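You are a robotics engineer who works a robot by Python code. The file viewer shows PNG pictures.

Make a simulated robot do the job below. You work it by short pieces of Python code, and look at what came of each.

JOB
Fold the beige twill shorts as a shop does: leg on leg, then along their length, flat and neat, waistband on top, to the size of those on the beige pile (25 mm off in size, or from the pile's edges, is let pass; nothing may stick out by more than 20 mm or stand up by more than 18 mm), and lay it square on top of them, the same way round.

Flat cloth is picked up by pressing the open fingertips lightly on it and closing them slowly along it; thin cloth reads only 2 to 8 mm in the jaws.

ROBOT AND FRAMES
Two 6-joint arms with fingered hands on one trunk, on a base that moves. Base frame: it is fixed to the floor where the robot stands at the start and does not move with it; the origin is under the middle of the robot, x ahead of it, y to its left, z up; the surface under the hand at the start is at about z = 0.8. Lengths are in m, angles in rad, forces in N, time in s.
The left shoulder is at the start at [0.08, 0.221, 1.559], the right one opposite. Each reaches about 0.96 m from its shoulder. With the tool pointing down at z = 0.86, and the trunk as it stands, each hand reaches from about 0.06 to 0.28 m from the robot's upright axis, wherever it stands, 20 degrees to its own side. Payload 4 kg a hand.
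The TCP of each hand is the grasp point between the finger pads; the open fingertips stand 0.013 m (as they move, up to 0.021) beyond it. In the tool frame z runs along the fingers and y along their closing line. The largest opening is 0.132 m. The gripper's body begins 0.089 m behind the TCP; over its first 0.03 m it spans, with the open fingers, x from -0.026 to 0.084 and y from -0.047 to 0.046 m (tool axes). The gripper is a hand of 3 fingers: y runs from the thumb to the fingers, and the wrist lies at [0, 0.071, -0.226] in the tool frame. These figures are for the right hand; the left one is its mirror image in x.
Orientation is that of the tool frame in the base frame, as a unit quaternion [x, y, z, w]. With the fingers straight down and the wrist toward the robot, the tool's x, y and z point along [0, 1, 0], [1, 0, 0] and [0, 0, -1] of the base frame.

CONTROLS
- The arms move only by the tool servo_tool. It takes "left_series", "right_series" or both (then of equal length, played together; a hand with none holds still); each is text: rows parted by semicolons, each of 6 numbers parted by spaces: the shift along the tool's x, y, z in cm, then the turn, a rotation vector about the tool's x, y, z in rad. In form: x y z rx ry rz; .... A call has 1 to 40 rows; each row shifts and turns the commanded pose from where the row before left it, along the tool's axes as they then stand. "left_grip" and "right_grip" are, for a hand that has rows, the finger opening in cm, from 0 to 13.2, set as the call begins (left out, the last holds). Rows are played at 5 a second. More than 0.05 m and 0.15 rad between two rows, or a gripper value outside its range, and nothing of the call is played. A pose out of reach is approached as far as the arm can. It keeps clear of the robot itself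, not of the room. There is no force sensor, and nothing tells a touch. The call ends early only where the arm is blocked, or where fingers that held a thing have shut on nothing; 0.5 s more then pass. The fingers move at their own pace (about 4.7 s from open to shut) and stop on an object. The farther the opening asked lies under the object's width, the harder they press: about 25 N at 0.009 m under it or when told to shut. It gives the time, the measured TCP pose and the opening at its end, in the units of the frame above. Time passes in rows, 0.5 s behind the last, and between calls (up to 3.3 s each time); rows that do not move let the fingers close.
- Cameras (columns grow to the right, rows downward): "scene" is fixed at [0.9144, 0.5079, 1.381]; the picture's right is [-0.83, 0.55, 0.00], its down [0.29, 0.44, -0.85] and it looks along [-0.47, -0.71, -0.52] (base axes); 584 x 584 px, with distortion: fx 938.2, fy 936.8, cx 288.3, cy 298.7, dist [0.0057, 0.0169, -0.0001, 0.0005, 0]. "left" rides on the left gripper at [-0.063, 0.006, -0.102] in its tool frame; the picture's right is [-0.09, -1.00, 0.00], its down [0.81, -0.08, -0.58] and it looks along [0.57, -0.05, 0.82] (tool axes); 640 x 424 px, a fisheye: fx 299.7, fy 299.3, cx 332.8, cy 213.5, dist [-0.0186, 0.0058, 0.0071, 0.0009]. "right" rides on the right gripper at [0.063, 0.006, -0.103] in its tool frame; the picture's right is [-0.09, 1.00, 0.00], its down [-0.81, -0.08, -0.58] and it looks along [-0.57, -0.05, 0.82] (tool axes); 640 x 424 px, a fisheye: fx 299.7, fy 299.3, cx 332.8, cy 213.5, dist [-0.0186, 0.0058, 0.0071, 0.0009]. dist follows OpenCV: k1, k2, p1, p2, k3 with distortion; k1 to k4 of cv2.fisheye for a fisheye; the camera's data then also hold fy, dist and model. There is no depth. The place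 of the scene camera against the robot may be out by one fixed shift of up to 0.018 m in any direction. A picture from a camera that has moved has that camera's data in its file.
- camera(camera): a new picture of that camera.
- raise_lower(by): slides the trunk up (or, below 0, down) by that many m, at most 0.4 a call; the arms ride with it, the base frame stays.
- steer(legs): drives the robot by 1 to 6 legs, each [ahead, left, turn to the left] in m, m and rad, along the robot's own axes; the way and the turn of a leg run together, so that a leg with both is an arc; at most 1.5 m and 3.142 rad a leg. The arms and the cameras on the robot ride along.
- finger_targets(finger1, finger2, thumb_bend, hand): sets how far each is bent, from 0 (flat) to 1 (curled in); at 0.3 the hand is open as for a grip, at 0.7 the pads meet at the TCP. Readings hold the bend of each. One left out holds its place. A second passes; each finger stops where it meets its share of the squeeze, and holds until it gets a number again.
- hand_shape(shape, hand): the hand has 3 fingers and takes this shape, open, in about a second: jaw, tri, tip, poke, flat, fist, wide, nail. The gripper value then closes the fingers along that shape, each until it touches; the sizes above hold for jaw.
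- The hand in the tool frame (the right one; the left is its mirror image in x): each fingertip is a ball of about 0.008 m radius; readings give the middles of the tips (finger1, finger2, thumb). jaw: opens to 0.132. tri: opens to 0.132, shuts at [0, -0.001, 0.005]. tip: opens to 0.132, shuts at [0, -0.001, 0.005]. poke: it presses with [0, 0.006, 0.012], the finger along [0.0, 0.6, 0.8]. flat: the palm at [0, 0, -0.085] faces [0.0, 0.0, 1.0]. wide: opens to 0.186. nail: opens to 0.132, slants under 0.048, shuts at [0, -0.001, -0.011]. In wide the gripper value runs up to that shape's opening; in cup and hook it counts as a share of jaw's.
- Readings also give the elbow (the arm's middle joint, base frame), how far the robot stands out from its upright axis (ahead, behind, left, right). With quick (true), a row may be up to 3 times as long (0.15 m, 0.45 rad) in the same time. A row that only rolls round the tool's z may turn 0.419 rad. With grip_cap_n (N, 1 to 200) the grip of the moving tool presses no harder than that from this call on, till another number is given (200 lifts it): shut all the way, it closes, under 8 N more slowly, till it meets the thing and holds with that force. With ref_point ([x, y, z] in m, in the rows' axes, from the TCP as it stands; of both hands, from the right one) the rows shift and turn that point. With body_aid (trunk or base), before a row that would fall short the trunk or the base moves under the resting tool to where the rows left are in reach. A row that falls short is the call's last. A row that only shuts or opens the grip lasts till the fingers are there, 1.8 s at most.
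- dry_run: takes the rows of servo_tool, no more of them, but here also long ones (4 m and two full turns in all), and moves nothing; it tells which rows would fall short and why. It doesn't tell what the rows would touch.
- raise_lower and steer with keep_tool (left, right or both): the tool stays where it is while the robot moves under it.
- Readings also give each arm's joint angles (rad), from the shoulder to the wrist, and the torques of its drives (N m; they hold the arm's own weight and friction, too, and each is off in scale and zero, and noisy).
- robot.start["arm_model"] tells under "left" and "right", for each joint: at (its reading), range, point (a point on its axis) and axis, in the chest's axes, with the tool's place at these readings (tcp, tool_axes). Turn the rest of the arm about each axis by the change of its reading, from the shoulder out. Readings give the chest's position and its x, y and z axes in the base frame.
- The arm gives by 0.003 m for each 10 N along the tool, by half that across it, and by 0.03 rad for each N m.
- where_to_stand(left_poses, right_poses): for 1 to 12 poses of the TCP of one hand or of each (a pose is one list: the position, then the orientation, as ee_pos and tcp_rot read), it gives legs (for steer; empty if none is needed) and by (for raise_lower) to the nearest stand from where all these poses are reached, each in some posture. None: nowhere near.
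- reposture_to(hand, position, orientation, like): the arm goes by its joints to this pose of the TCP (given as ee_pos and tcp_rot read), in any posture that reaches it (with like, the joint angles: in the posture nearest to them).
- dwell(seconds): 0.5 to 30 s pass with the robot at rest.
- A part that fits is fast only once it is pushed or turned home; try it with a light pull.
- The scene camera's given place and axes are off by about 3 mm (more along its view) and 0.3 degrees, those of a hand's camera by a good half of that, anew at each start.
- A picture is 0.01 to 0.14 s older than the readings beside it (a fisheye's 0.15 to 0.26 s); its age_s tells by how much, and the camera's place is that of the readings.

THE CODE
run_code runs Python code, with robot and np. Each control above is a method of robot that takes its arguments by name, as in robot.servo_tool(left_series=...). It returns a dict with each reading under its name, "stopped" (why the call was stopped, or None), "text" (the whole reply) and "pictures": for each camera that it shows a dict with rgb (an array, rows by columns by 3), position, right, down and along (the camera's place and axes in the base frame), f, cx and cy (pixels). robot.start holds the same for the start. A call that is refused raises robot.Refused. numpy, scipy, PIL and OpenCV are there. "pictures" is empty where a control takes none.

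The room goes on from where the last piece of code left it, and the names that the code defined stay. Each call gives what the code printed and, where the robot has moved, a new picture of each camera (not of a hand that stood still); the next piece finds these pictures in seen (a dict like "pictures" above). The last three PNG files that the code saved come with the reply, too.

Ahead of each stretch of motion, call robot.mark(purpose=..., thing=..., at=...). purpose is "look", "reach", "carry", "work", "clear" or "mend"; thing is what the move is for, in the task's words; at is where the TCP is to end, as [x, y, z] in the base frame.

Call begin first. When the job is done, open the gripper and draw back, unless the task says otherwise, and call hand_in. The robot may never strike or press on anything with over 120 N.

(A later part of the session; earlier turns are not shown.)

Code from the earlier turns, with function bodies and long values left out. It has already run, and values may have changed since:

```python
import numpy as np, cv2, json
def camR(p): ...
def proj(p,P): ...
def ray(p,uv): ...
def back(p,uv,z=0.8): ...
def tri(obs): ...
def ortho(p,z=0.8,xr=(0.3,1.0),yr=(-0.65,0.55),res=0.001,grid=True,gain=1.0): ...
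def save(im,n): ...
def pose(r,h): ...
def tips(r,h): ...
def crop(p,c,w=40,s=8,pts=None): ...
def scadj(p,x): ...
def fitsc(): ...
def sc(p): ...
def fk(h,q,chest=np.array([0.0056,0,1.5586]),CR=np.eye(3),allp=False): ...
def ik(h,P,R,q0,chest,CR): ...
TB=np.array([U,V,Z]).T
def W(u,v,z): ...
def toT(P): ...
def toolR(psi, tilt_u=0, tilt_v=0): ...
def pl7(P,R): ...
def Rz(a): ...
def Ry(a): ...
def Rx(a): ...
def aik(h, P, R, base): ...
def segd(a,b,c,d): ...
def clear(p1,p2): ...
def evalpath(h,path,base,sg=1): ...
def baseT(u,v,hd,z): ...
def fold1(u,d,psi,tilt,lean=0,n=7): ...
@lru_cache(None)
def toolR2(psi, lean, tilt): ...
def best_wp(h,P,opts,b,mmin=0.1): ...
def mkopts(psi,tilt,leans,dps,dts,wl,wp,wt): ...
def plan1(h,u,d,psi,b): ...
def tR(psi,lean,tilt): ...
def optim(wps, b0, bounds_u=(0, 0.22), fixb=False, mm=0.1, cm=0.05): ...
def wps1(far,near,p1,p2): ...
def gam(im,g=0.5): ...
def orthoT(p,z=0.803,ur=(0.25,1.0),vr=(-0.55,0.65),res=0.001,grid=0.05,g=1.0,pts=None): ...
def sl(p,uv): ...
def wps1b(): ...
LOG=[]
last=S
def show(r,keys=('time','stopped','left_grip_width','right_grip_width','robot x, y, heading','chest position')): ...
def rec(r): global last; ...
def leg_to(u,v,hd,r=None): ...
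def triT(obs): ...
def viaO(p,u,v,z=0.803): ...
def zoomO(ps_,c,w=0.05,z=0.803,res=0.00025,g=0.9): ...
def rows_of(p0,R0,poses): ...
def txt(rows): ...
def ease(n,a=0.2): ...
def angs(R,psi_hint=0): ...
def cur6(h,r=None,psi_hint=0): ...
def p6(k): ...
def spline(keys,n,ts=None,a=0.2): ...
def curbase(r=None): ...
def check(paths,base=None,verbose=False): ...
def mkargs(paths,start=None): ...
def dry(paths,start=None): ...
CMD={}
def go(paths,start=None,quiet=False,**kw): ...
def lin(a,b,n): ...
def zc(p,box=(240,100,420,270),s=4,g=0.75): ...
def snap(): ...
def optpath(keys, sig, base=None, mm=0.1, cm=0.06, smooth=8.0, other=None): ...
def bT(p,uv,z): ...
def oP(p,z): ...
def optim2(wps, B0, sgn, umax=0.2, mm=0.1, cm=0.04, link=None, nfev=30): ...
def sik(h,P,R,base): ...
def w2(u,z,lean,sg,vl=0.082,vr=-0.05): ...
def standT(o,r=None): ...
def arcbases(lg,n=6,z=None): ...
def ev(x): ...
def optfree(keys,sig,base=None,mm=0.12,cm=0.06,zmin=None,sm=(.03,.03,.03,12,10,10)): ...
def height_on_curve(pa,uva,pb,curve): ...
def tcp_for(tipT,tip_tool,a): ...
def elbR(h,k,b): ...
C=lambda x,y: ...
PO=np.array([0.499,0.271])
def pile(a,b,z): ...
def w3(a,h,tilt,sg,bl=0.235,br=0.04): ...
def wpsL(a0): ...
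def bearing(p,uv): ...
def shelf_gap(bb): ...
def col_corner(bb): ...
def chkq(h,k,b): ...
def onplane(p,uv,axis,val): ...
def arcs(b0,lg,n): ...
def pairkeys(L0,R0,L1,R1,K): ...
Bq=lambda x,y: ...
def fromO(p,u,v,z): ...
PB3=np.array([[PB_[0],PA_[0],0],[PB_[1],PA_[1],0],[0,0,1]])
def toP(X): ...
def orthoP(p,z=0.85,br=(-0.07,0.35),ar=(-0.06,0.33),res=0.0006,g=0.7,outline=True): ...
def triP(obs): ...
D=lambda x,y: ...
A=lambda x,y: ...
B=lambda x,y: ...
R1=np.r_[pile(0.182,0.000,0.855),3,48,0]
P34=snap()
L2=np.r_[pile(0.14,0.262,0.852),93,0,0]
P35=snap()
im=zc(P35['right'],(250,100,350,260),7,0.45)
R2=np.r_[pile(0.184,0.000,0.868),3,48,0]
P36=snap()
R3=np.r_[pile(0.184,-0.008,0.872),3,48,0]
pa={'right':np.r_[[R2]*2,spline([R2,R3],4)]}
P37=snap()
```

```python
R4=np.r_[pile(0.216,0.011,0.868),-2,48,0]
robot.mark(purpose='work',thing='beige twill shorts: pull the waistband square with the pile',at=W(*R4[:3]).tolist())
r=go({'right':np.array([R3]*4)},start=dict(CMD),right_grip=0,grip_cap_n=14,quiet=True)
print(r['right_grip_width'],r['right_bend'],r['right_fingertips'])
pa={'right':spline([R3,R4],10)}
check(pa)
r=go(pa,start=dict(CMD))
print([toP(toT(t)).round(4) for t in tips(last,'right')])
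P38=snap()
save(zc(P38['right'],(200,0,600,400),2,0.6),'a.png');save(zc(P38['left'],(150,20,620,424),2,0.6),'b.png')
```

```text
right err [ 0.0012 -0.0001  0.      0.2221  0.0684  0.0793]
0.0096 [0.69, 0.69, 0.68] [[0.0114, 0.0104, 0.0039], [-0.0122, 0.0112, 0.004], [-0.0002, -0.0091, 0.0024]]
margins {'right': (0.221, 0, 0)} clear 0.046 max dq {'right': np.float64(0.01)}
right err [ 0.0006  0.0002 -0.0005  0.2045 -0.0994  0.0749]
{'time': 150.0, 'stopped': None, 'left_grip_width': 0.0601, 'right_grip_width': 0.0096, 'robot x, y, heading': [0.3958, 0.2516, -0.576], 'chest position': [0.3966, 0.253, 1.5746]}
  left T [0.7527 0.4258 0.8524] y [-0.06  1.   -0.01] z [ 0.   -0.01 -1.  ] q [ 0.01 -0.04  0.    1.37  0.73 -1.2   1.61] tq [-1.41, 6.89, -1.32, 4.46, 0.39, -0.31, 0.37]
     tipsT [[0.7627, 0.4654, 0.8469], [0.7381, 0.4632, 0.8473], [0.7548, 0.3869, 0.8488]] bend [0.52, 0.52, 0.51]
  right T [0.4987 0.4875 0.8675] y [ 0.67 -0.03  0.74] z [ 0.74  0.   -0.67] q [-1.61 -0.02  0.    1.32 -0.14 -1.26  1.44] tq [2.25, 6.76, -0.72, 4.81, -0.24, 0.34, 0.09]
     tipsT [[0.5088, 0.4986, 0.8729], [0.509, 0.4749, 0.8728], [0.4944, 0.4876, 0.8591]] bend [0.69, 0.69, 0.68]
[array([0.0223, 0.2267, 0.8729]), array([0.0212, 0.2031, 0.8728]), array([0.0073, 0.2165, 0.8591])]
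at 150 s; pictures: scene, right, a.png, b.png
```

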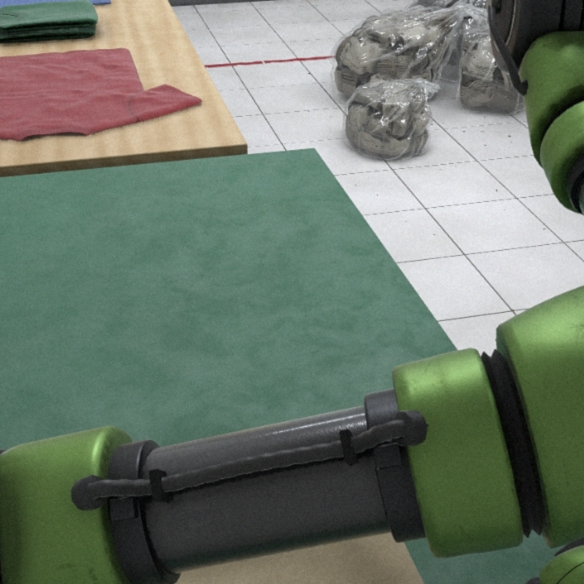

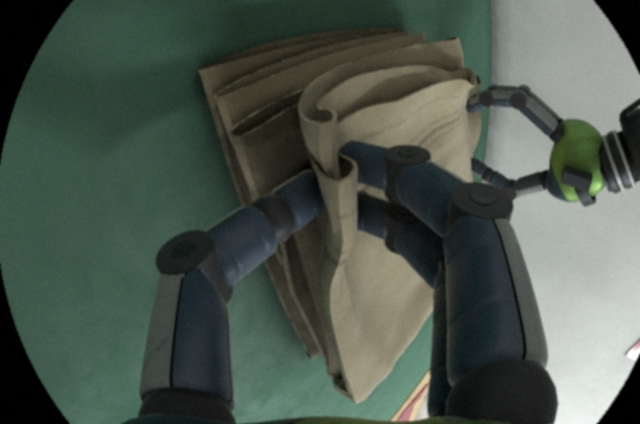

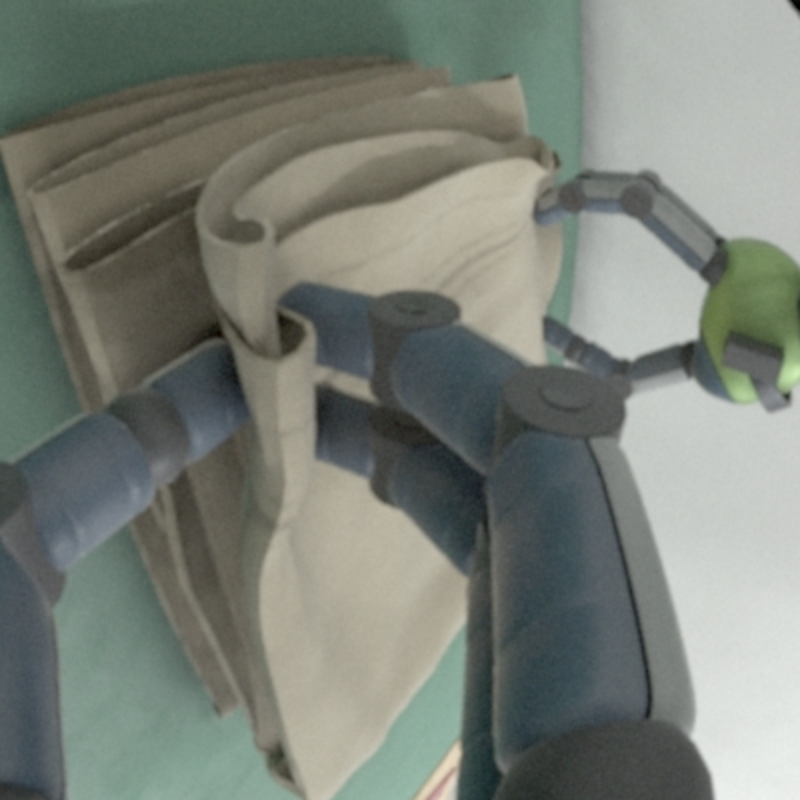

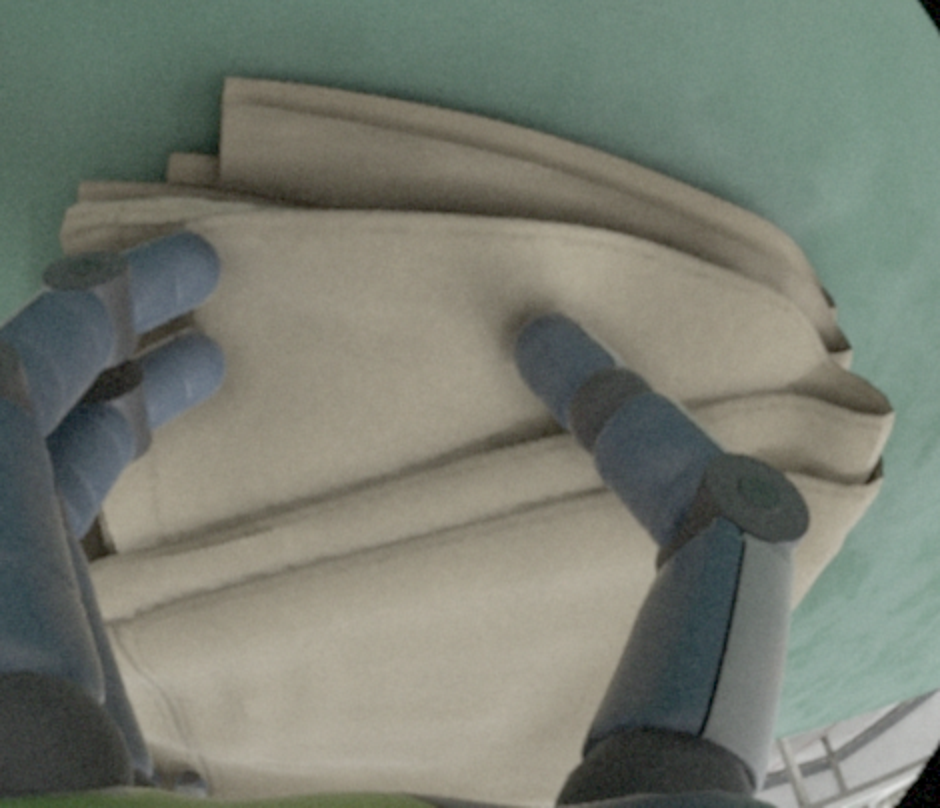

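```python
pr=P38['right']
def bP(p,uv,z): return toP(bT(p,uv,z)).round(4)
print('low corner', triP([(P37['right'],(228,0)),(pr,(199.5,70))]), bP(pr,(199.5,70),0.812))
print('mid corner', triP([(P37['right'],(239.5,11.5)),(pr,(215,95))]))
print('top corner', triP([(P37['right'],(252.5,41.5)),(pr,(232,132.5))]))
for z in (0.845,0.855): print('low tube corner',z,bP(pr,(458,37),z))
for z in (0.86,0.865,0.87): print('fold corner',z,bP(pr,(355,402),z))
for z in (0.865,0.875,0.885): print('inner roll',z,bP(pr,(298,105),z),bP(pr,(318,120),z),'outer',bP(pr,(338,178),z))
save(zc(pr,(180,10,500,230),3,0.6),'a.png');save(zc(pr,(260,230,440,424),5,0.6),'b.png')
save(orthoP(P38['left'],z=0.853),'c.png')
```

```text
low corner (array([0.0108, 0.2732, 0.7865]), array([0.0015, 0.0015])) [-0.0011  0.2757  0.812 ]
mid corner (array([0.0015, 0.2621, 0.8142]), array([0.0002, 0.0002]))
top corner (array([-0.0029,  0.2463,  0.8286]), array([0.0004, 0.0004]))
low tube corner 0.845 [0.2193 0.2586 0.845 ]
low tube corner 0.855 [0.1912 0.2612 0.855 ]
fold corner 0.86 [-0.0064 -0.0342  0.86  ]
fold corner 0.865 [-0.0093 -0.015   0.865 ]
fold corner 0.87 [-0.0124  0.0042  0.87  ]
inner roll 0.865 [0.0068 0.2567 0.865 ] [0.0144 0.2481 0.865 ] outer [0.019  0.2203 0.865 ]
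inner roll 0.875 [-0.0013  0.2602  0.875 ] [0.0054 0.2527 0.875 ] outer [0.0094 0.2284 0.875 ]
inner roll 0.885 [-0.0093  0.2636  0.885 ] [-0.0037  0.2572  0.885 ] outer [-0.0002  0.2366  0.885 ]
at 150 s; pictures: a.png, b.png, c.png
```

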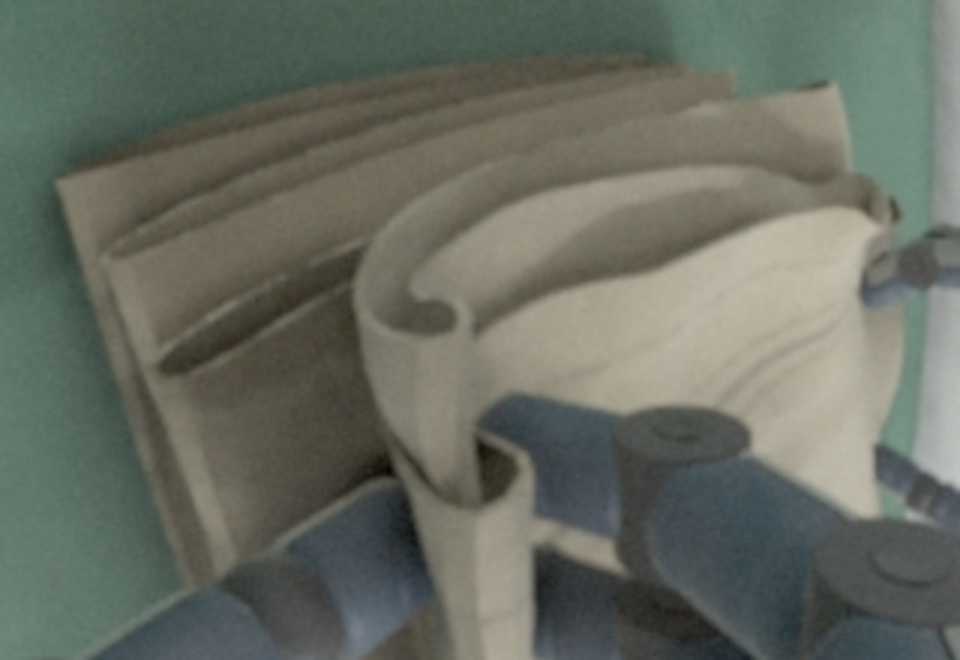

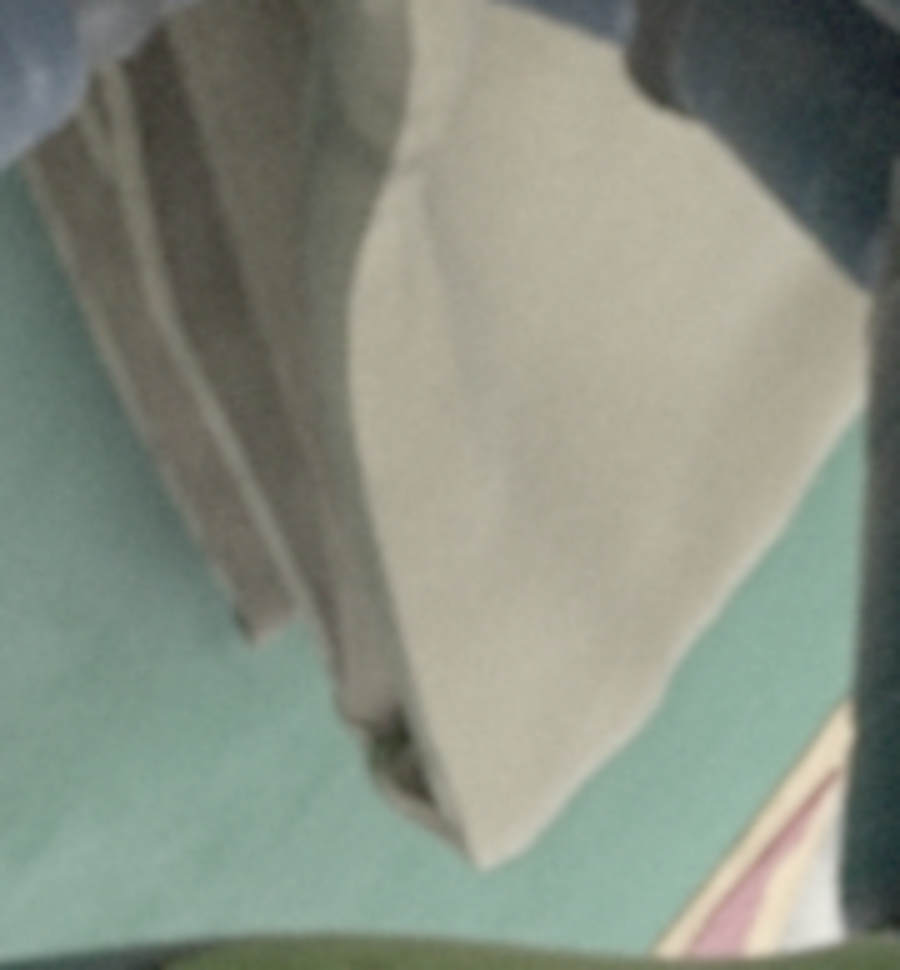

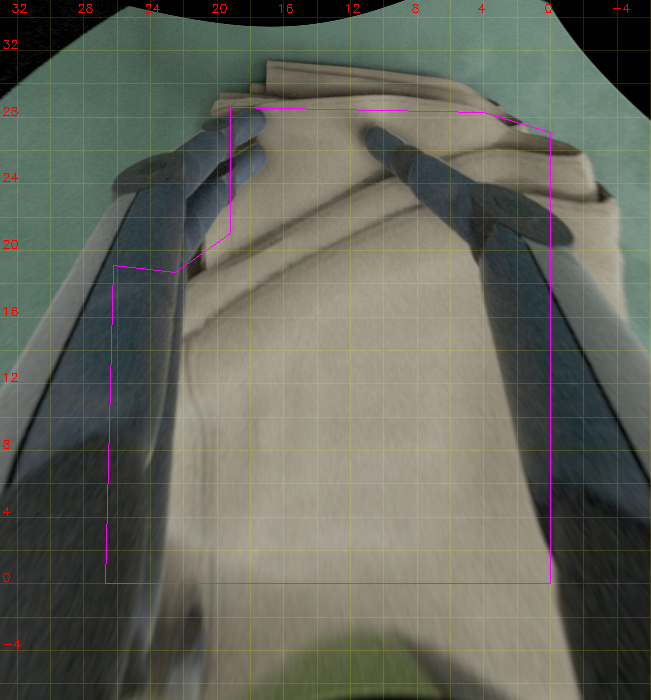

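```python
R5=np.r_[pile(0.216,-0.012,0.863),-2,46,0];R6=np.r_[pile(0.214,-0.036,0.868),-2,38,0]
robot.mark(purpose='clear',thing='beige twill shorts: let go of the waistband',at=W(*R6[:3]).tolist())
pa={'right':np.r_[[R4]*2,spline([R4,R5,R6],9)]}
check(pa)
r=go(pa,start=dict(CMD),right_grip=2.2)
print([toP(toT(t)).round(4) for t in tips(last,'right')])
P39=snap()
save(zc(P39['right'],(200,0,600,424),2,0.6),'a.png');save(zc(P39['left'],(150,20,620,424),2,0.6),'b.png')
```

```text
margins {'right': (0.21, 7, 0)} clear 0.039 max dq {'right': np.float64(0.04)}
right err [ 0.0009 -0.0002 -0.0001  0.2845  0.1991  0.2849]
{'time': 153.3, 'stopped': None, 'left_grip_width': 0.0601, 'right_grip_width': 0.0224, 'robot x, y, heading': [0.3958, 0.2516, -0.576], 'chest position': [0.3966, 0.253, 1.5746]}
  left T [0.7527 0.4258 0.8525] y [-0.06  1.   -0.01] z [ 0.   -0.01 -1.  ] q [ 0.01 -0.04  0.    1.37  0.73 -1.2   1.61] tq [-0.87, 7.09, -1.68, 4.69, 0.31, -0.32, 0.34]
     tipsT [[0.7627, 0.4654, 0.8469], [0.7381, 0.4631, 0.8473], [0.7548, 0.3869, 0.849]] bend [0.52, 0.52, 0.52]
  right T [0.4522 0.4825 0.8679] y [ 0.79 -0.03  0.62] z [ 0.62  0.   -0.79] q [-1.64 -0.06  0.    1.42  0.04 -1.34  1.42] tq [1.11, 5.68, -0.03, 5.41, -0.06, 0.11, 0.17]
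     tipsT [[0.4711, 0.4951, 0.8763], [0.4702, 0.4698, 0.8755], [0.4394, 0.4833, 0.8516]] bend [0.63, 0.63, 0.63]
[array([-0.0156,  0.2253,  0.8763]), array([-0.0179,  0.2001,  0.8755]), array([-0.0479,  0.2153,  0.8516])]
at 153 s; pictures: scene, right, a.png, b.png
```

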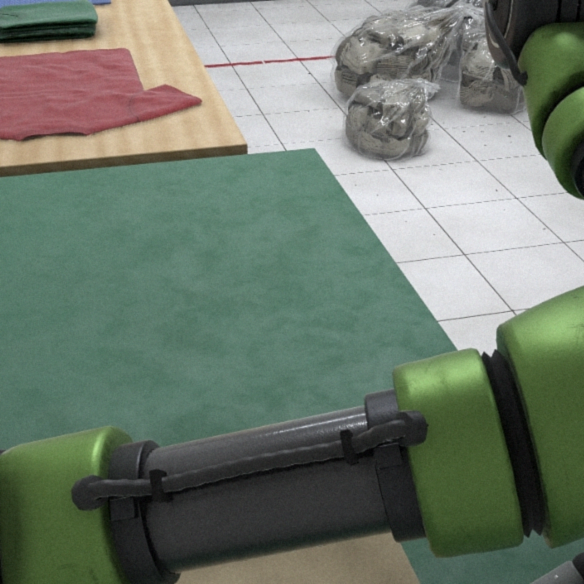

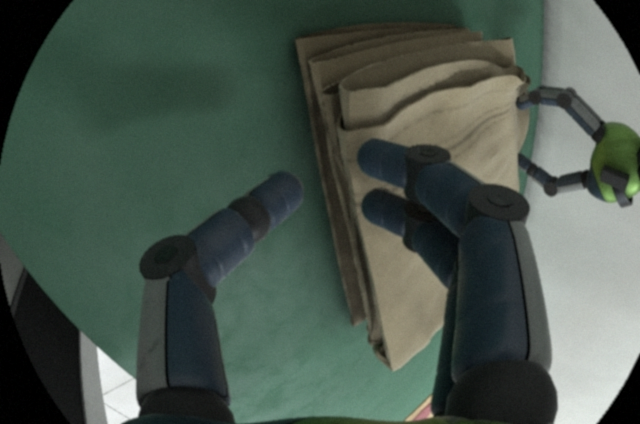

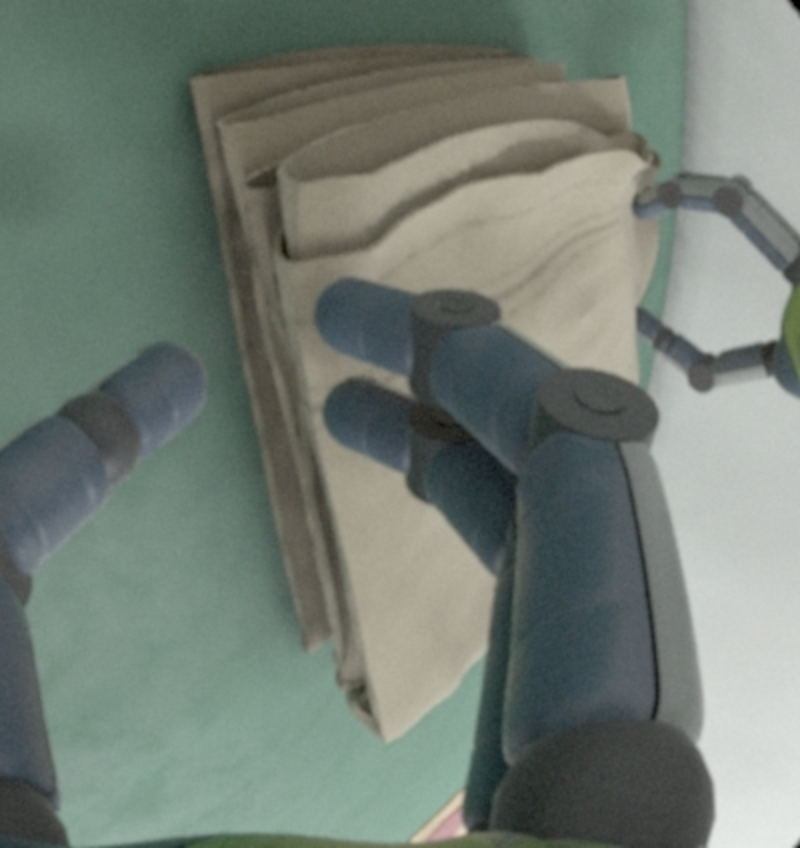

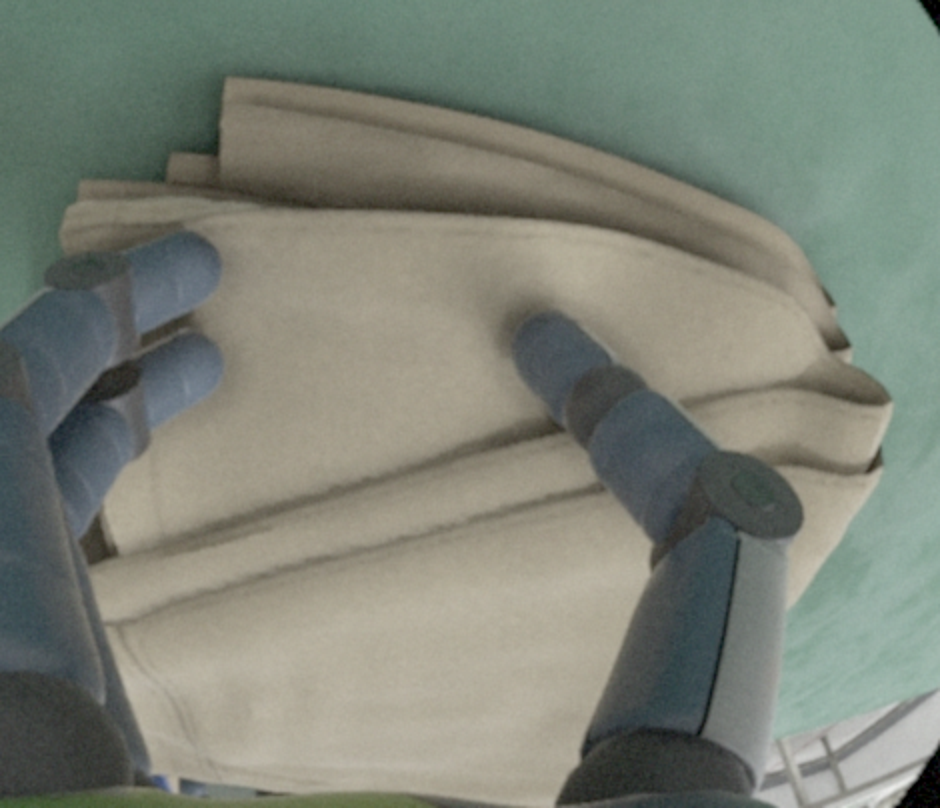

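```python
L3=np.r_[pile(0.14,0.262,0.90),93,0,0];L4=np.r_[pile(0.135,0.25,0.985),93,0,0]
R7=np.r_[pile(0.205,-0.04,0.90),-2,33,5];R8=np.r_[pile(0.15,0.0,0.985),0,15,25]
for k in LOG[-14:]:
    try: print(k['time'],cur6('left',k,90).round(3),cur6('right',k).round(3))
    except Exception as e: pass
pa={'left':spline([L2,L3,L4],12),'right':spline([R6,R7,R8],12)}
check(pa);dry(pa,dict(CMD))
```

```text
117.8 [ 0.71   0.574  1.094 95.771  7.614  1.169] [ 0.52   0.563  1.095 93.134 -2.294 50.179]
121.6 [ 0.718  0.444  0.961 93.163  1.065 22.836] [ 0.526  0.434  0.961 93.189 -2.446 47.225]
124.1 [ 0.724  0.333  0.874 92.947 -0.057 41.723] [ 0.533  0.322  0.875 93.102  0.352 39.442]
126.4 [ 0.724  0.289  0.868 93.902 -0.137 43.932] [ 0.532  0.274  0.869 94.196 -0.014 43.988]
132.1 [ 0.746  0.425  0.99  93.903  0.114 12.12 ] [ 0.511  0.403  0.99  79.977  5.037 28.118]
135.9 [ 0.753  0.426  0.883 93.404  0.094 -0.449] [ 0.47   0.452  0.867  3.393 34.585  0.17 ]
137.2 [ 0.753  0.426  0.868 93.404  0.094 -0.449] [ 0.481  0.453  0.856  3.281 48.126  0.21 ]
138.4 [ 0.753  0.425  0.856 93.404  0.183 -0.313] [ 0.489  0.453  0.855  3.406 48.098  0.266]
142.6 [ 0.753  0.426  0.852 93.404  0.183 -0.313] [ 0.49   0.453  0.855  3.406 48.098  0.266]
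144.0 [ 0.753  0.426  0.853 93.404  0.094 -0.449] [ 0.49   0.454  0.868  3.26  47.981  0.165]
146.2 [ 0.753  0.426  0.852 93.404  0.094 -0.449] [ 0.482  0.454  0.872  3.406 48.098  0.266]
147.4 [ 0.753  0.426  0.852 93.404  0.094 -0.449] [ 0.482  0.454  0.872  3.222 48.068  0.079]
150.0 [ 0.753  0.426  0.852 93.405  0.07  -0.337] [ 0.499  0.487  0.868 -1.796 47.901  0.075]
153.3 [ 0.753  0.426  0.852 93.404  0.094 -0.449] [ 0.452  0.483  0.868 -1.715 38.199  0.285]
margins {'left': (0.512, 11, 5), 'right': (0.23, 0, 0)} clear 0.027 max dq {'left': np.float64(0.06), 'right': np.float64(0.16)}
every row is in reach
left fingertips at the last pose, as now bent (base frame): [[0.863, 0.171, 0.98], [0.84, 0.178, 0.98], [0.829, 0.101, 0.981]]
right fingertips at the last pose, as now bent (base frame): [[0.628, 0.228, 0.99], [0.622, 0.207, 0.981], [0.59, 0.235, 0.977]]
at 153 s; pictures: scene
```

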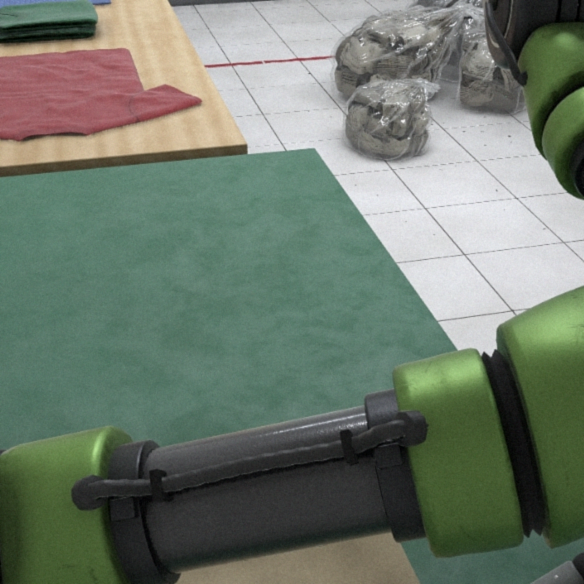

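```python
L4=np.r_[pile(0.135,0.25,0.975),93,0,8]
R7=np.r_[pile(0.195,-0.04,0.90),-2,33,5];R8=np.r_[pile(0.125,-0.005,0.975),0,18,22]
pa={'left':spline([L2,L3,L4],12),'right':spline([R6,R7,R8],12)}
check(pa)
robot.mark(purpose='clear',thing='beige twill shorts: lift the hands off and check the lie',at=W(*R8[:3]).tolist())
r=go(pa,start=dict(CMD))
P40=snap()
save(orthoP(P40['left'],z=0.856),'a.png'); save(orthoP(P40['right'],z=0.856),'b.png')
```

```text
margins {'left': (0.525, 11, 5), 'right': (0.231, 0, 0)} clear 0.033 max dq {'left': np.float64(0.06), 'right': np.float64(0.16)}
left err [-0.0002  0.0006  0.0001  0.3715  0.0023 -0.1511]
right err [ 0.0002 -0.0003  0.0006  0.3858  0.0071  0.3931]
{'time': 156.2, 'stopped': None, 'left_grip_width': 0.0601, 'right_grip_width': 0.0224, 'robot x, y, heading': [0.3958, 0.2516, -0.576], 'chest position': [0.3964, 0.2523, 1.5746]}
  left T [0.741  0.4201 0.9751] y [-0.06  0.99  0.14] z [ 0.    0.14 -0.99] q [-0.11 -0.1   0.    1.82  0.51 -1.48  1.97] tq [-1.13, 7.87, -1.5, 5.64, 0.37, -0.09, 0.35]
     tipsT [[0.7511, 0.4601, 0.9753], [0.7265, 0.4578, 0.9754], [0.7431, 0.3821, 0.966]] bend [0.52, 0.52, 0.52]
  right T [0.4873 0.3953 0.9756] y [ 0.95 -0.11  0.29] z [ 0.31  0.36 -0.88] q [-0.99 -0.38  0.    2.01  0.54 -1.65  0.72] tq [2.07, 0.04, -1.22, 5.24, 0.3, 0.29, 0.01]
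     tipsT [[0.5074, 0.4071, 0.9818], [0.5072, 0.3838, 0.9721], [0.4696, 0.3994, 0.9655]] bend [0.63, 0.63, 0.63]
at 156 s; pictures: scene, right, left, a.png, b.png
```

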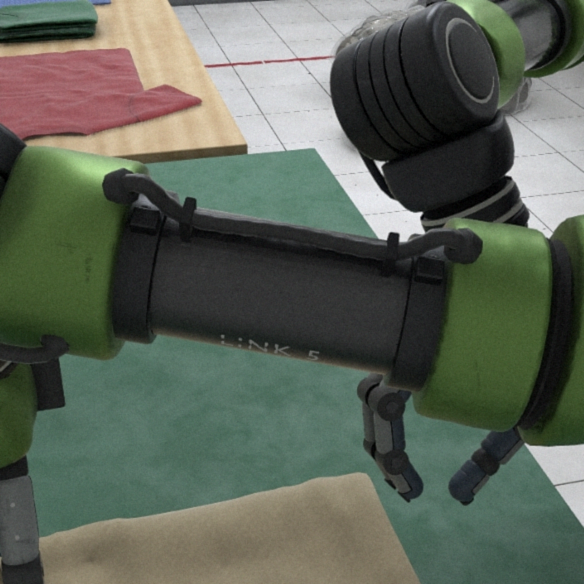

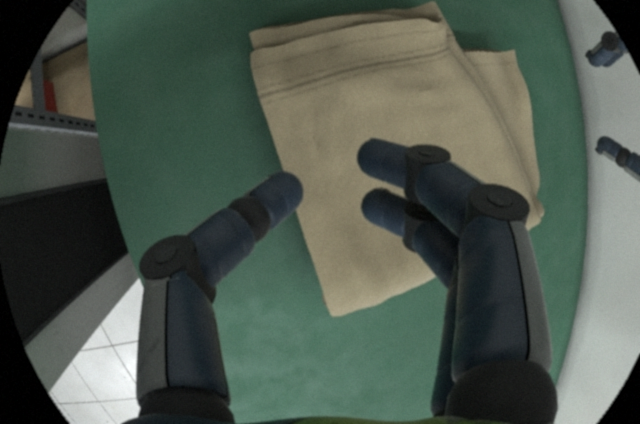

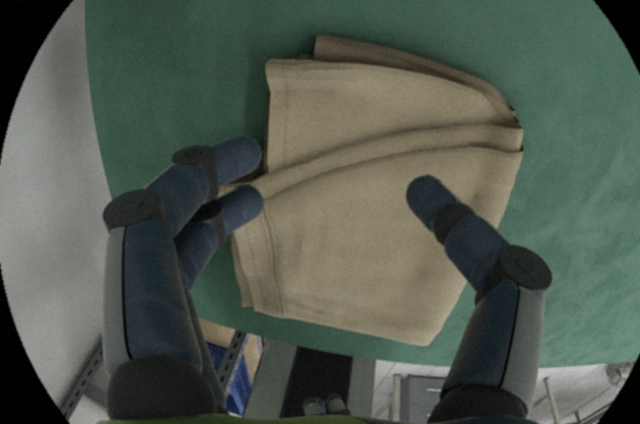

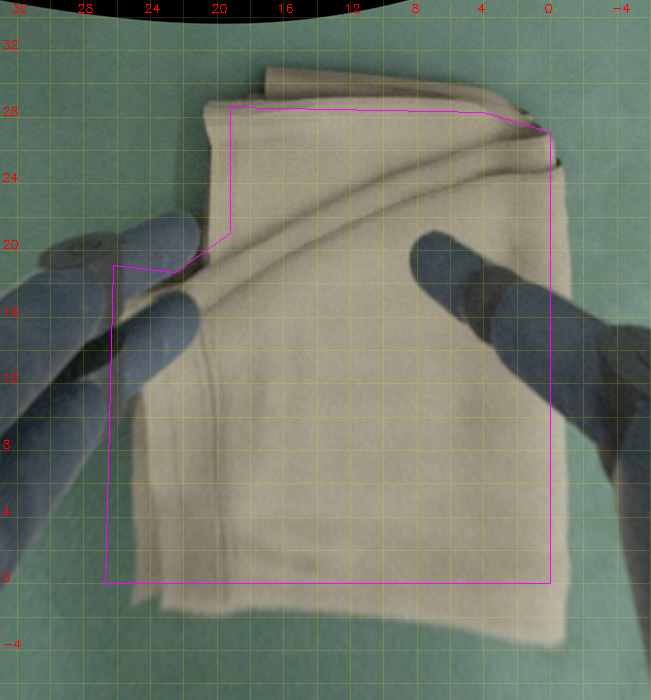

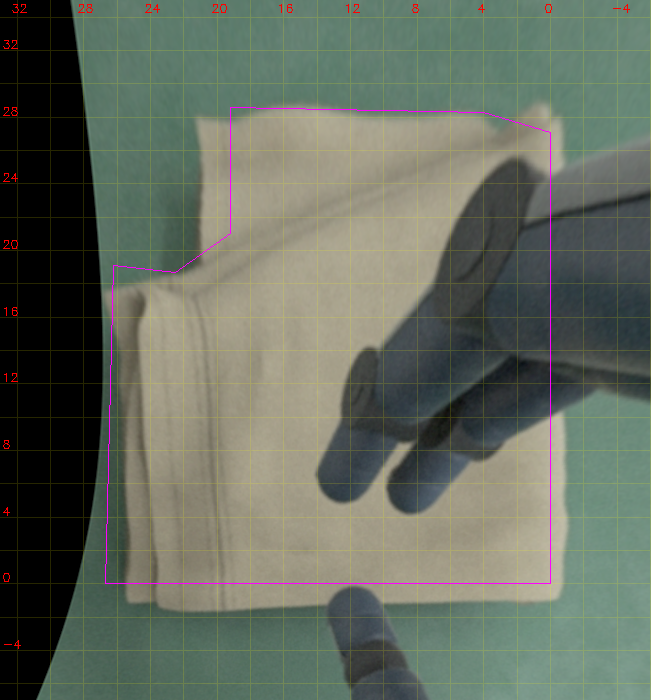

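```python
show(last)
save(zc(P40['left'],(200,20,540,360),3,0.65),'a.png');save(zc(P40['right'],(230,0,570,340),3,0.65),'b.png');save(zc(P40['scene'],(0,420,460,584),2,0.8),'c.png')
for c in('left','right','scene'): print(c,toP(toT(np.array(P40[c]['position']))).round(3))
```

```text
{'time': 156.2, 'stopped': None, 'left_grip_width': 0.0601, 'right_grip_width': 0.0224, 'robot x, y, heading': [0.3958, 0.2516, -0.576], 'chest position': [0.3964, 0.2523, 1.5746]}
  left T [0.741  0.4201 0.9751] y [-0.06  0.99  0.14] z [ 0.    0.14 -0.99] q [-0.11 -0.1   0.    1.82  0.51 -1.48  1.97] tq [-1.13, 7.87, -1.5, 5.64, 0.37, -0.09, 0.35]
     tipsT [[0.7511, 0.4601, 0.9753], [0.7265, 0.4578, 0.9754], [0.7431, 0.3821, 0.966]] bend [0.52, 0.52, 0.52]
  right T [0.4873 0.3953 0.9756] y [ 0.95 -0.11  0.29] z [ 0.31  0.36 -0.88] q [-0.99 -0.38  0.    2.01  0.54 -1.65  0.72] tq [2.07, 0.04, -1.22, 5.24, 0.3, 0.29, 0.01]
     tipsT [[0.5074, 0.4071, 0.9818], [0.5072, 0.3838, 0.9721], [0.4696, 0.3994, 0.9655]] bend [0.63, 0.63, 0.63]
left [0.311 0.128 1.078]
right [-0.03   0.148  1.092]
scene [0.212 0.511 1.381]
at 156 s; pictures: a.png, b.png, c.png
```

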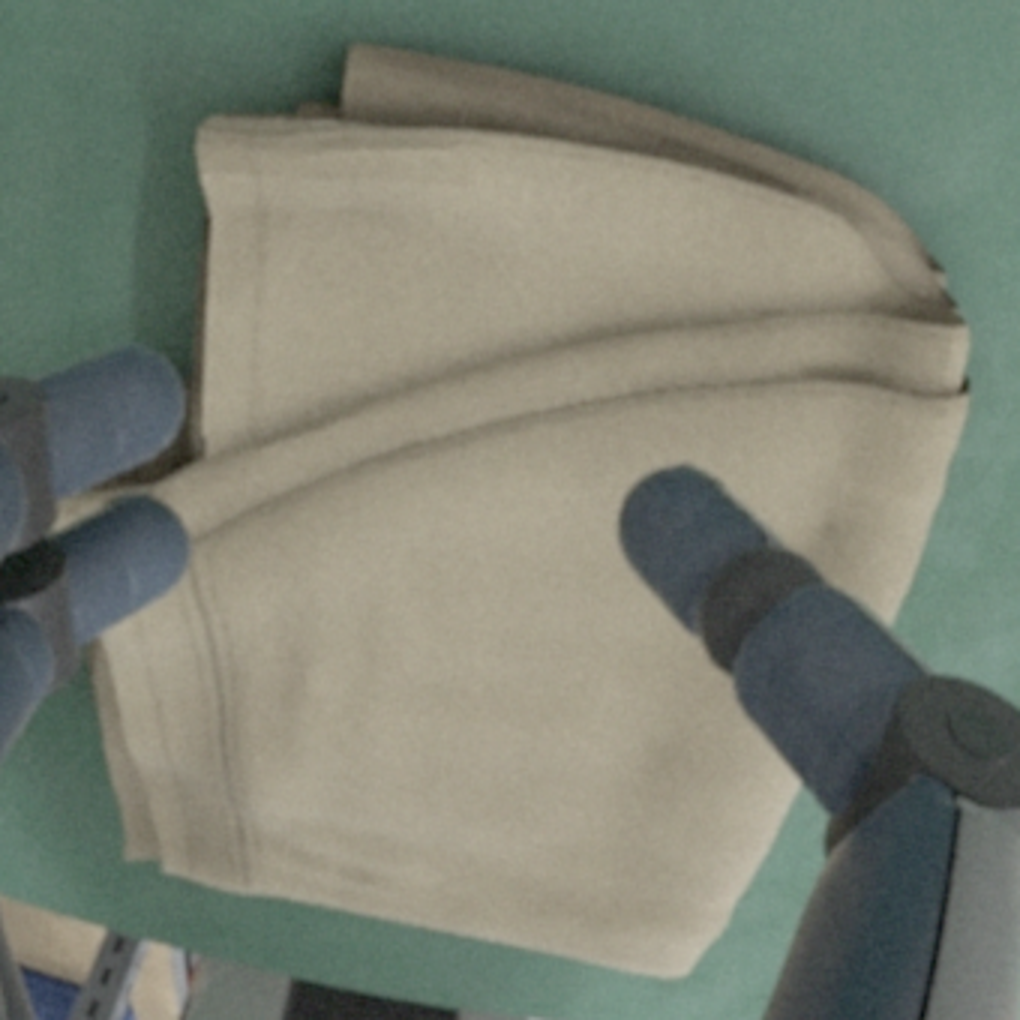

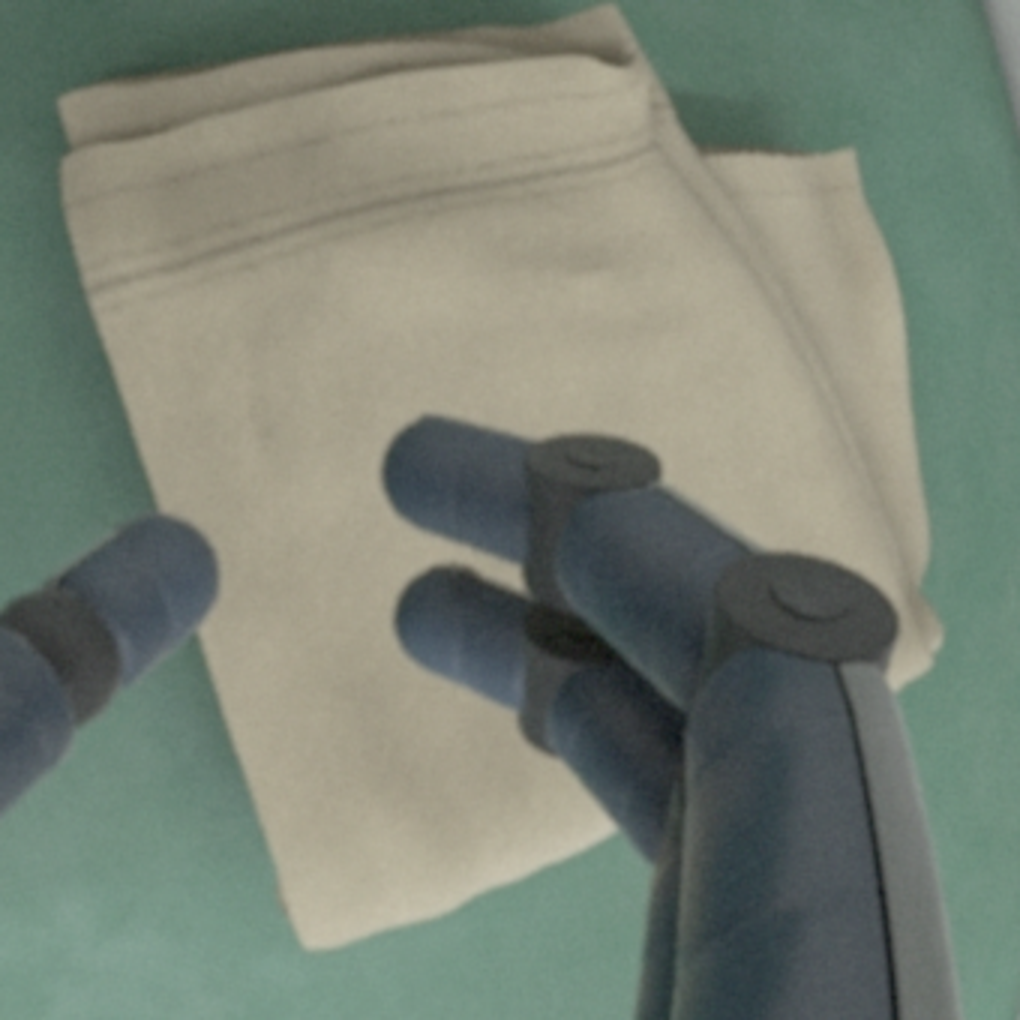

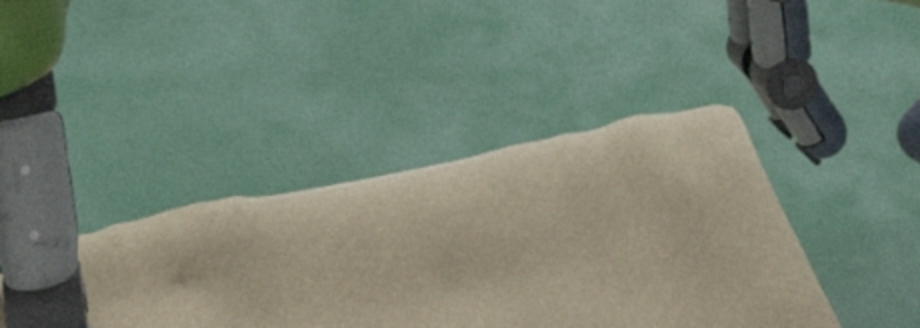

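```python
Lq=lambda x,y:(200+(x-1)/3,20+(y-1)/3);Rq=lambda x,y:(230+(x-1)/3,(y-1)/3);Q39=lambda x,y:(200+(x-.5)/2,(y-.5)/2);Sq=lambda x,y:((x-.5)/2,420+(y-.5)/2)
pl,pr,ps,p9=P40['left'],P40['right'],P40['scene'],P39['right']
print('inner waist corner',triP([(pl,Lq(126,860)),(pr,Rq(58,100))]),triP([(pr,Rq(58,100)),(p9,Q39(283,172))]))
print('outer waist corner',triP([(pl,Lq(163,870)),(pr,Rq(63,160))]),triP([(pr,Rq(63,160)),(p9,Q39(284,258))]))
print('waist seam at centre',triP([(pl,Lq(248,890)),(pr,Rq(90,293))]))
print('fold centre corner',triP([(pl,Lq(683,977)),(pr,Rq(312,948))]),triP([(pr,Rq(312,948)),(p9,Q39(388,742))]),triP([(pr,Rq(312,948)),(ps,Sq(732,108))]))
print('low tube corner',triP([(pr,Rq(612,4)),(p9,Q39(626,77))]))
print('up tube corner',triP([(pr,Rq(637,58)),(p9,Q39(648,150))]))
print('hem corner',triP([(pl,Lq(200,122)),(pr,Rq(854,150))]))
print('hem meets tube',triP([(pl,Lq(203,457)),(pr,Rq(703,152))]))
print('fold side low tube',triP([(pl,Lq(965,328)),(pr,Rq(941,630))]))
print('fold side up tube',triP([(pl,Lq(967,393)),(pr,Rq(930,665))]))
print('seam at side',triP([(pl,Lq(190,545)),(pr,Rq(655,147))]))
```

```text
inner waist corner (array([-0.0113,  0.2512,  0.8572]), array([0.001, 0.001])) (array([-0.0115,  0.2528,  0.8551]), array([0.0005, 0.0005]))
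outer waist corner (array([-0.0137,  0.2337,  0.8561]), array([0.0005, 0.0005])) (array([-0.0143,  0.2341,  0.8547]), array([0.0011, 0.0011]))
waist seam at centre (array([-0.0153,  0.1948,  0.8557]), array([0.0006, 0.0006]))
fold centre corner (array([-0.0086,  0.0044,  0.8725]), array([0.0013, 0.0013])) (array([-0.0103,  0.0065,  0.8743]), array([0.0015, 0.0015])) (array([-0.0053,  0.0014,  0.876 ]), array([0.0067, 0.0067]))
low tube corner (array([0.1648, 0.2616, 0.8658]), array([0.001, 0.001]))
up tube corner (array([0.1542, 0.2345, 0.88  ]), array([0.0018, 0.0018]))
hem corner (array([0.2872, 0.2114, 0.8495]), array([0.0019, 0.0019]))
hem meets tube (array([0.1916, 0.2075, 0.8567]), array([0.0027, 0.0027]))
fold side low tube (array([0.2715, 0.012 , 0.869 ]), array([0.003, 0.003]))
fold side up tube (array([0.2557, 0.0049, 0.8731]), array([0.0007, 0.0007]))
seam at side (array([0.165 , 0.209 , 0.8635]), array([0.0017, 0.0017]))
at 156 s; pictures: none, as the robot has not moved
```

```python
save(zc(P39['right'],(400,10,560,130),7,0.6),'a.png');save(zc(P40['right'],(370,0,500,90),8,0.6),'b.png')
# plane sweep height map
from scipy.ndimage import gaussian_filter as gf
def og(p,z,res=0.001):
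    bs=np.arange(0.32,-0.04,-res);as_=np.arange(0.29,-0.04,-res);B_,A_=np.meshgrid(bs,as_,indexing='ij')
    X=(np.stack([B_,A_,np.full_like(A_,z)],-1)@PB3.T+np.r_[PO,0])@TB.T;uv=proj(p,X).astype(np.float32)
    im=cv2.remap(p['rgb'],uv[...,0],uv[...,1],cv2.INTER_LINEAR).astype(float)
    m=(im[...,0]>im[...,2]*1.12)&(im[...,0]>60)&(im[...,0]>im[...,1])
    return np.log(im.sum(-1)+5),cv2.erode(m.astype(np.uint8),np.ones((5,5),np.uint8))>0
def bp(g,m,s1=1.0,s2=7):
    f=lambda s:gf(g*m,s)/(gf(m*1.0,s)+1e-6)
    return (f(s1)-f(s2))*m
def sweep(p1,p2,zs,w=9):
    sc_=[]
    for z in zs:
        g1,m1=og(p1,z);g2,m2=og(p2,z);m=m1&m2;a=bp(g1,m);b=bp(g2,m)
        n=gf(a*b,w)/np.sqrt(gf(a*a,w)*gf(b*b,w)+1e-14);n[gf(m*1.0,w)<0.5]=-1;sc_.append(n)
    sc_=np.array(sc_);return zs[sc_.argmax(0)],sc_.max(0)
Z,S_=sweep(P40['left'],P40['right'],np.arange(0.835,0.89,0.001))
print('     a:',' '.join(f'{0.29-j*0.001:5.2f}' for j in range(20,300,20)))
for i in range(20,340,20): print(f'b={0.32-i*0.001:5.2f}',' '.join((f'{Z[i,j]*1000:5.0f}' if S_[i,j]>0.55 else '    .') for j in range(20,300,20)))
```

```text
a:  0.27  0.25  0.23  0.21  0.19  0.17  0.15  0.13  0.11  0.09  0.07  0.05  0.03  0.01
b= 0.30     .     .     .     .     .     .     .     .     .     .     .     .     .     .
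b= 0.28     .     .     .     .     .     .     .   855     .   852     .     .     .     .
b= 0.26     .     .     .     .     .     .     .   855   856   855   856   856   855     .
b= 0.24     .     .     .     .     .     .   856   856   855   855   869   868   881     .
b= 0.22     .     .     .     .     .   858     .   870     .   868   868     .     .     .
b= 0.20     .     .     .     .   848   849     .   863   862   869     .     .     .     .
b= 0.18     .     .     .     .   864   864   864   868     .     .     .     .     .     .
b= 0.16     .     .     .     .   865   865   865     .     .     .     .     .     .     .
b= 0.14     .     .     .   858   858   866   857     .     .     .     .     .     .     .
b= 0.12     .     .   854   851     .   874   875   865     .     .     .     .     .     .
b= 0.10     .   845   851   842     .     .     .   866     .     .     .     .     .     .
b= 0.08     .   851   851   839   851   873     .     .     .     .     .     .     .   869
b= 0.06     .   851   855   847   850   867     .     .     .     .     .   889   886   875
b= 0.04     .   850   848   847   847     .   863   863     .     .   866   870   875   876
b= 0.02     .   847   847   846   846   862   863   863   862     .   869   873   875   877
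b= 0.00     .   840   844   864   847   861   862     .     .   867   868     .   874   860
at 156 s; pictures: a.png, b.png
```

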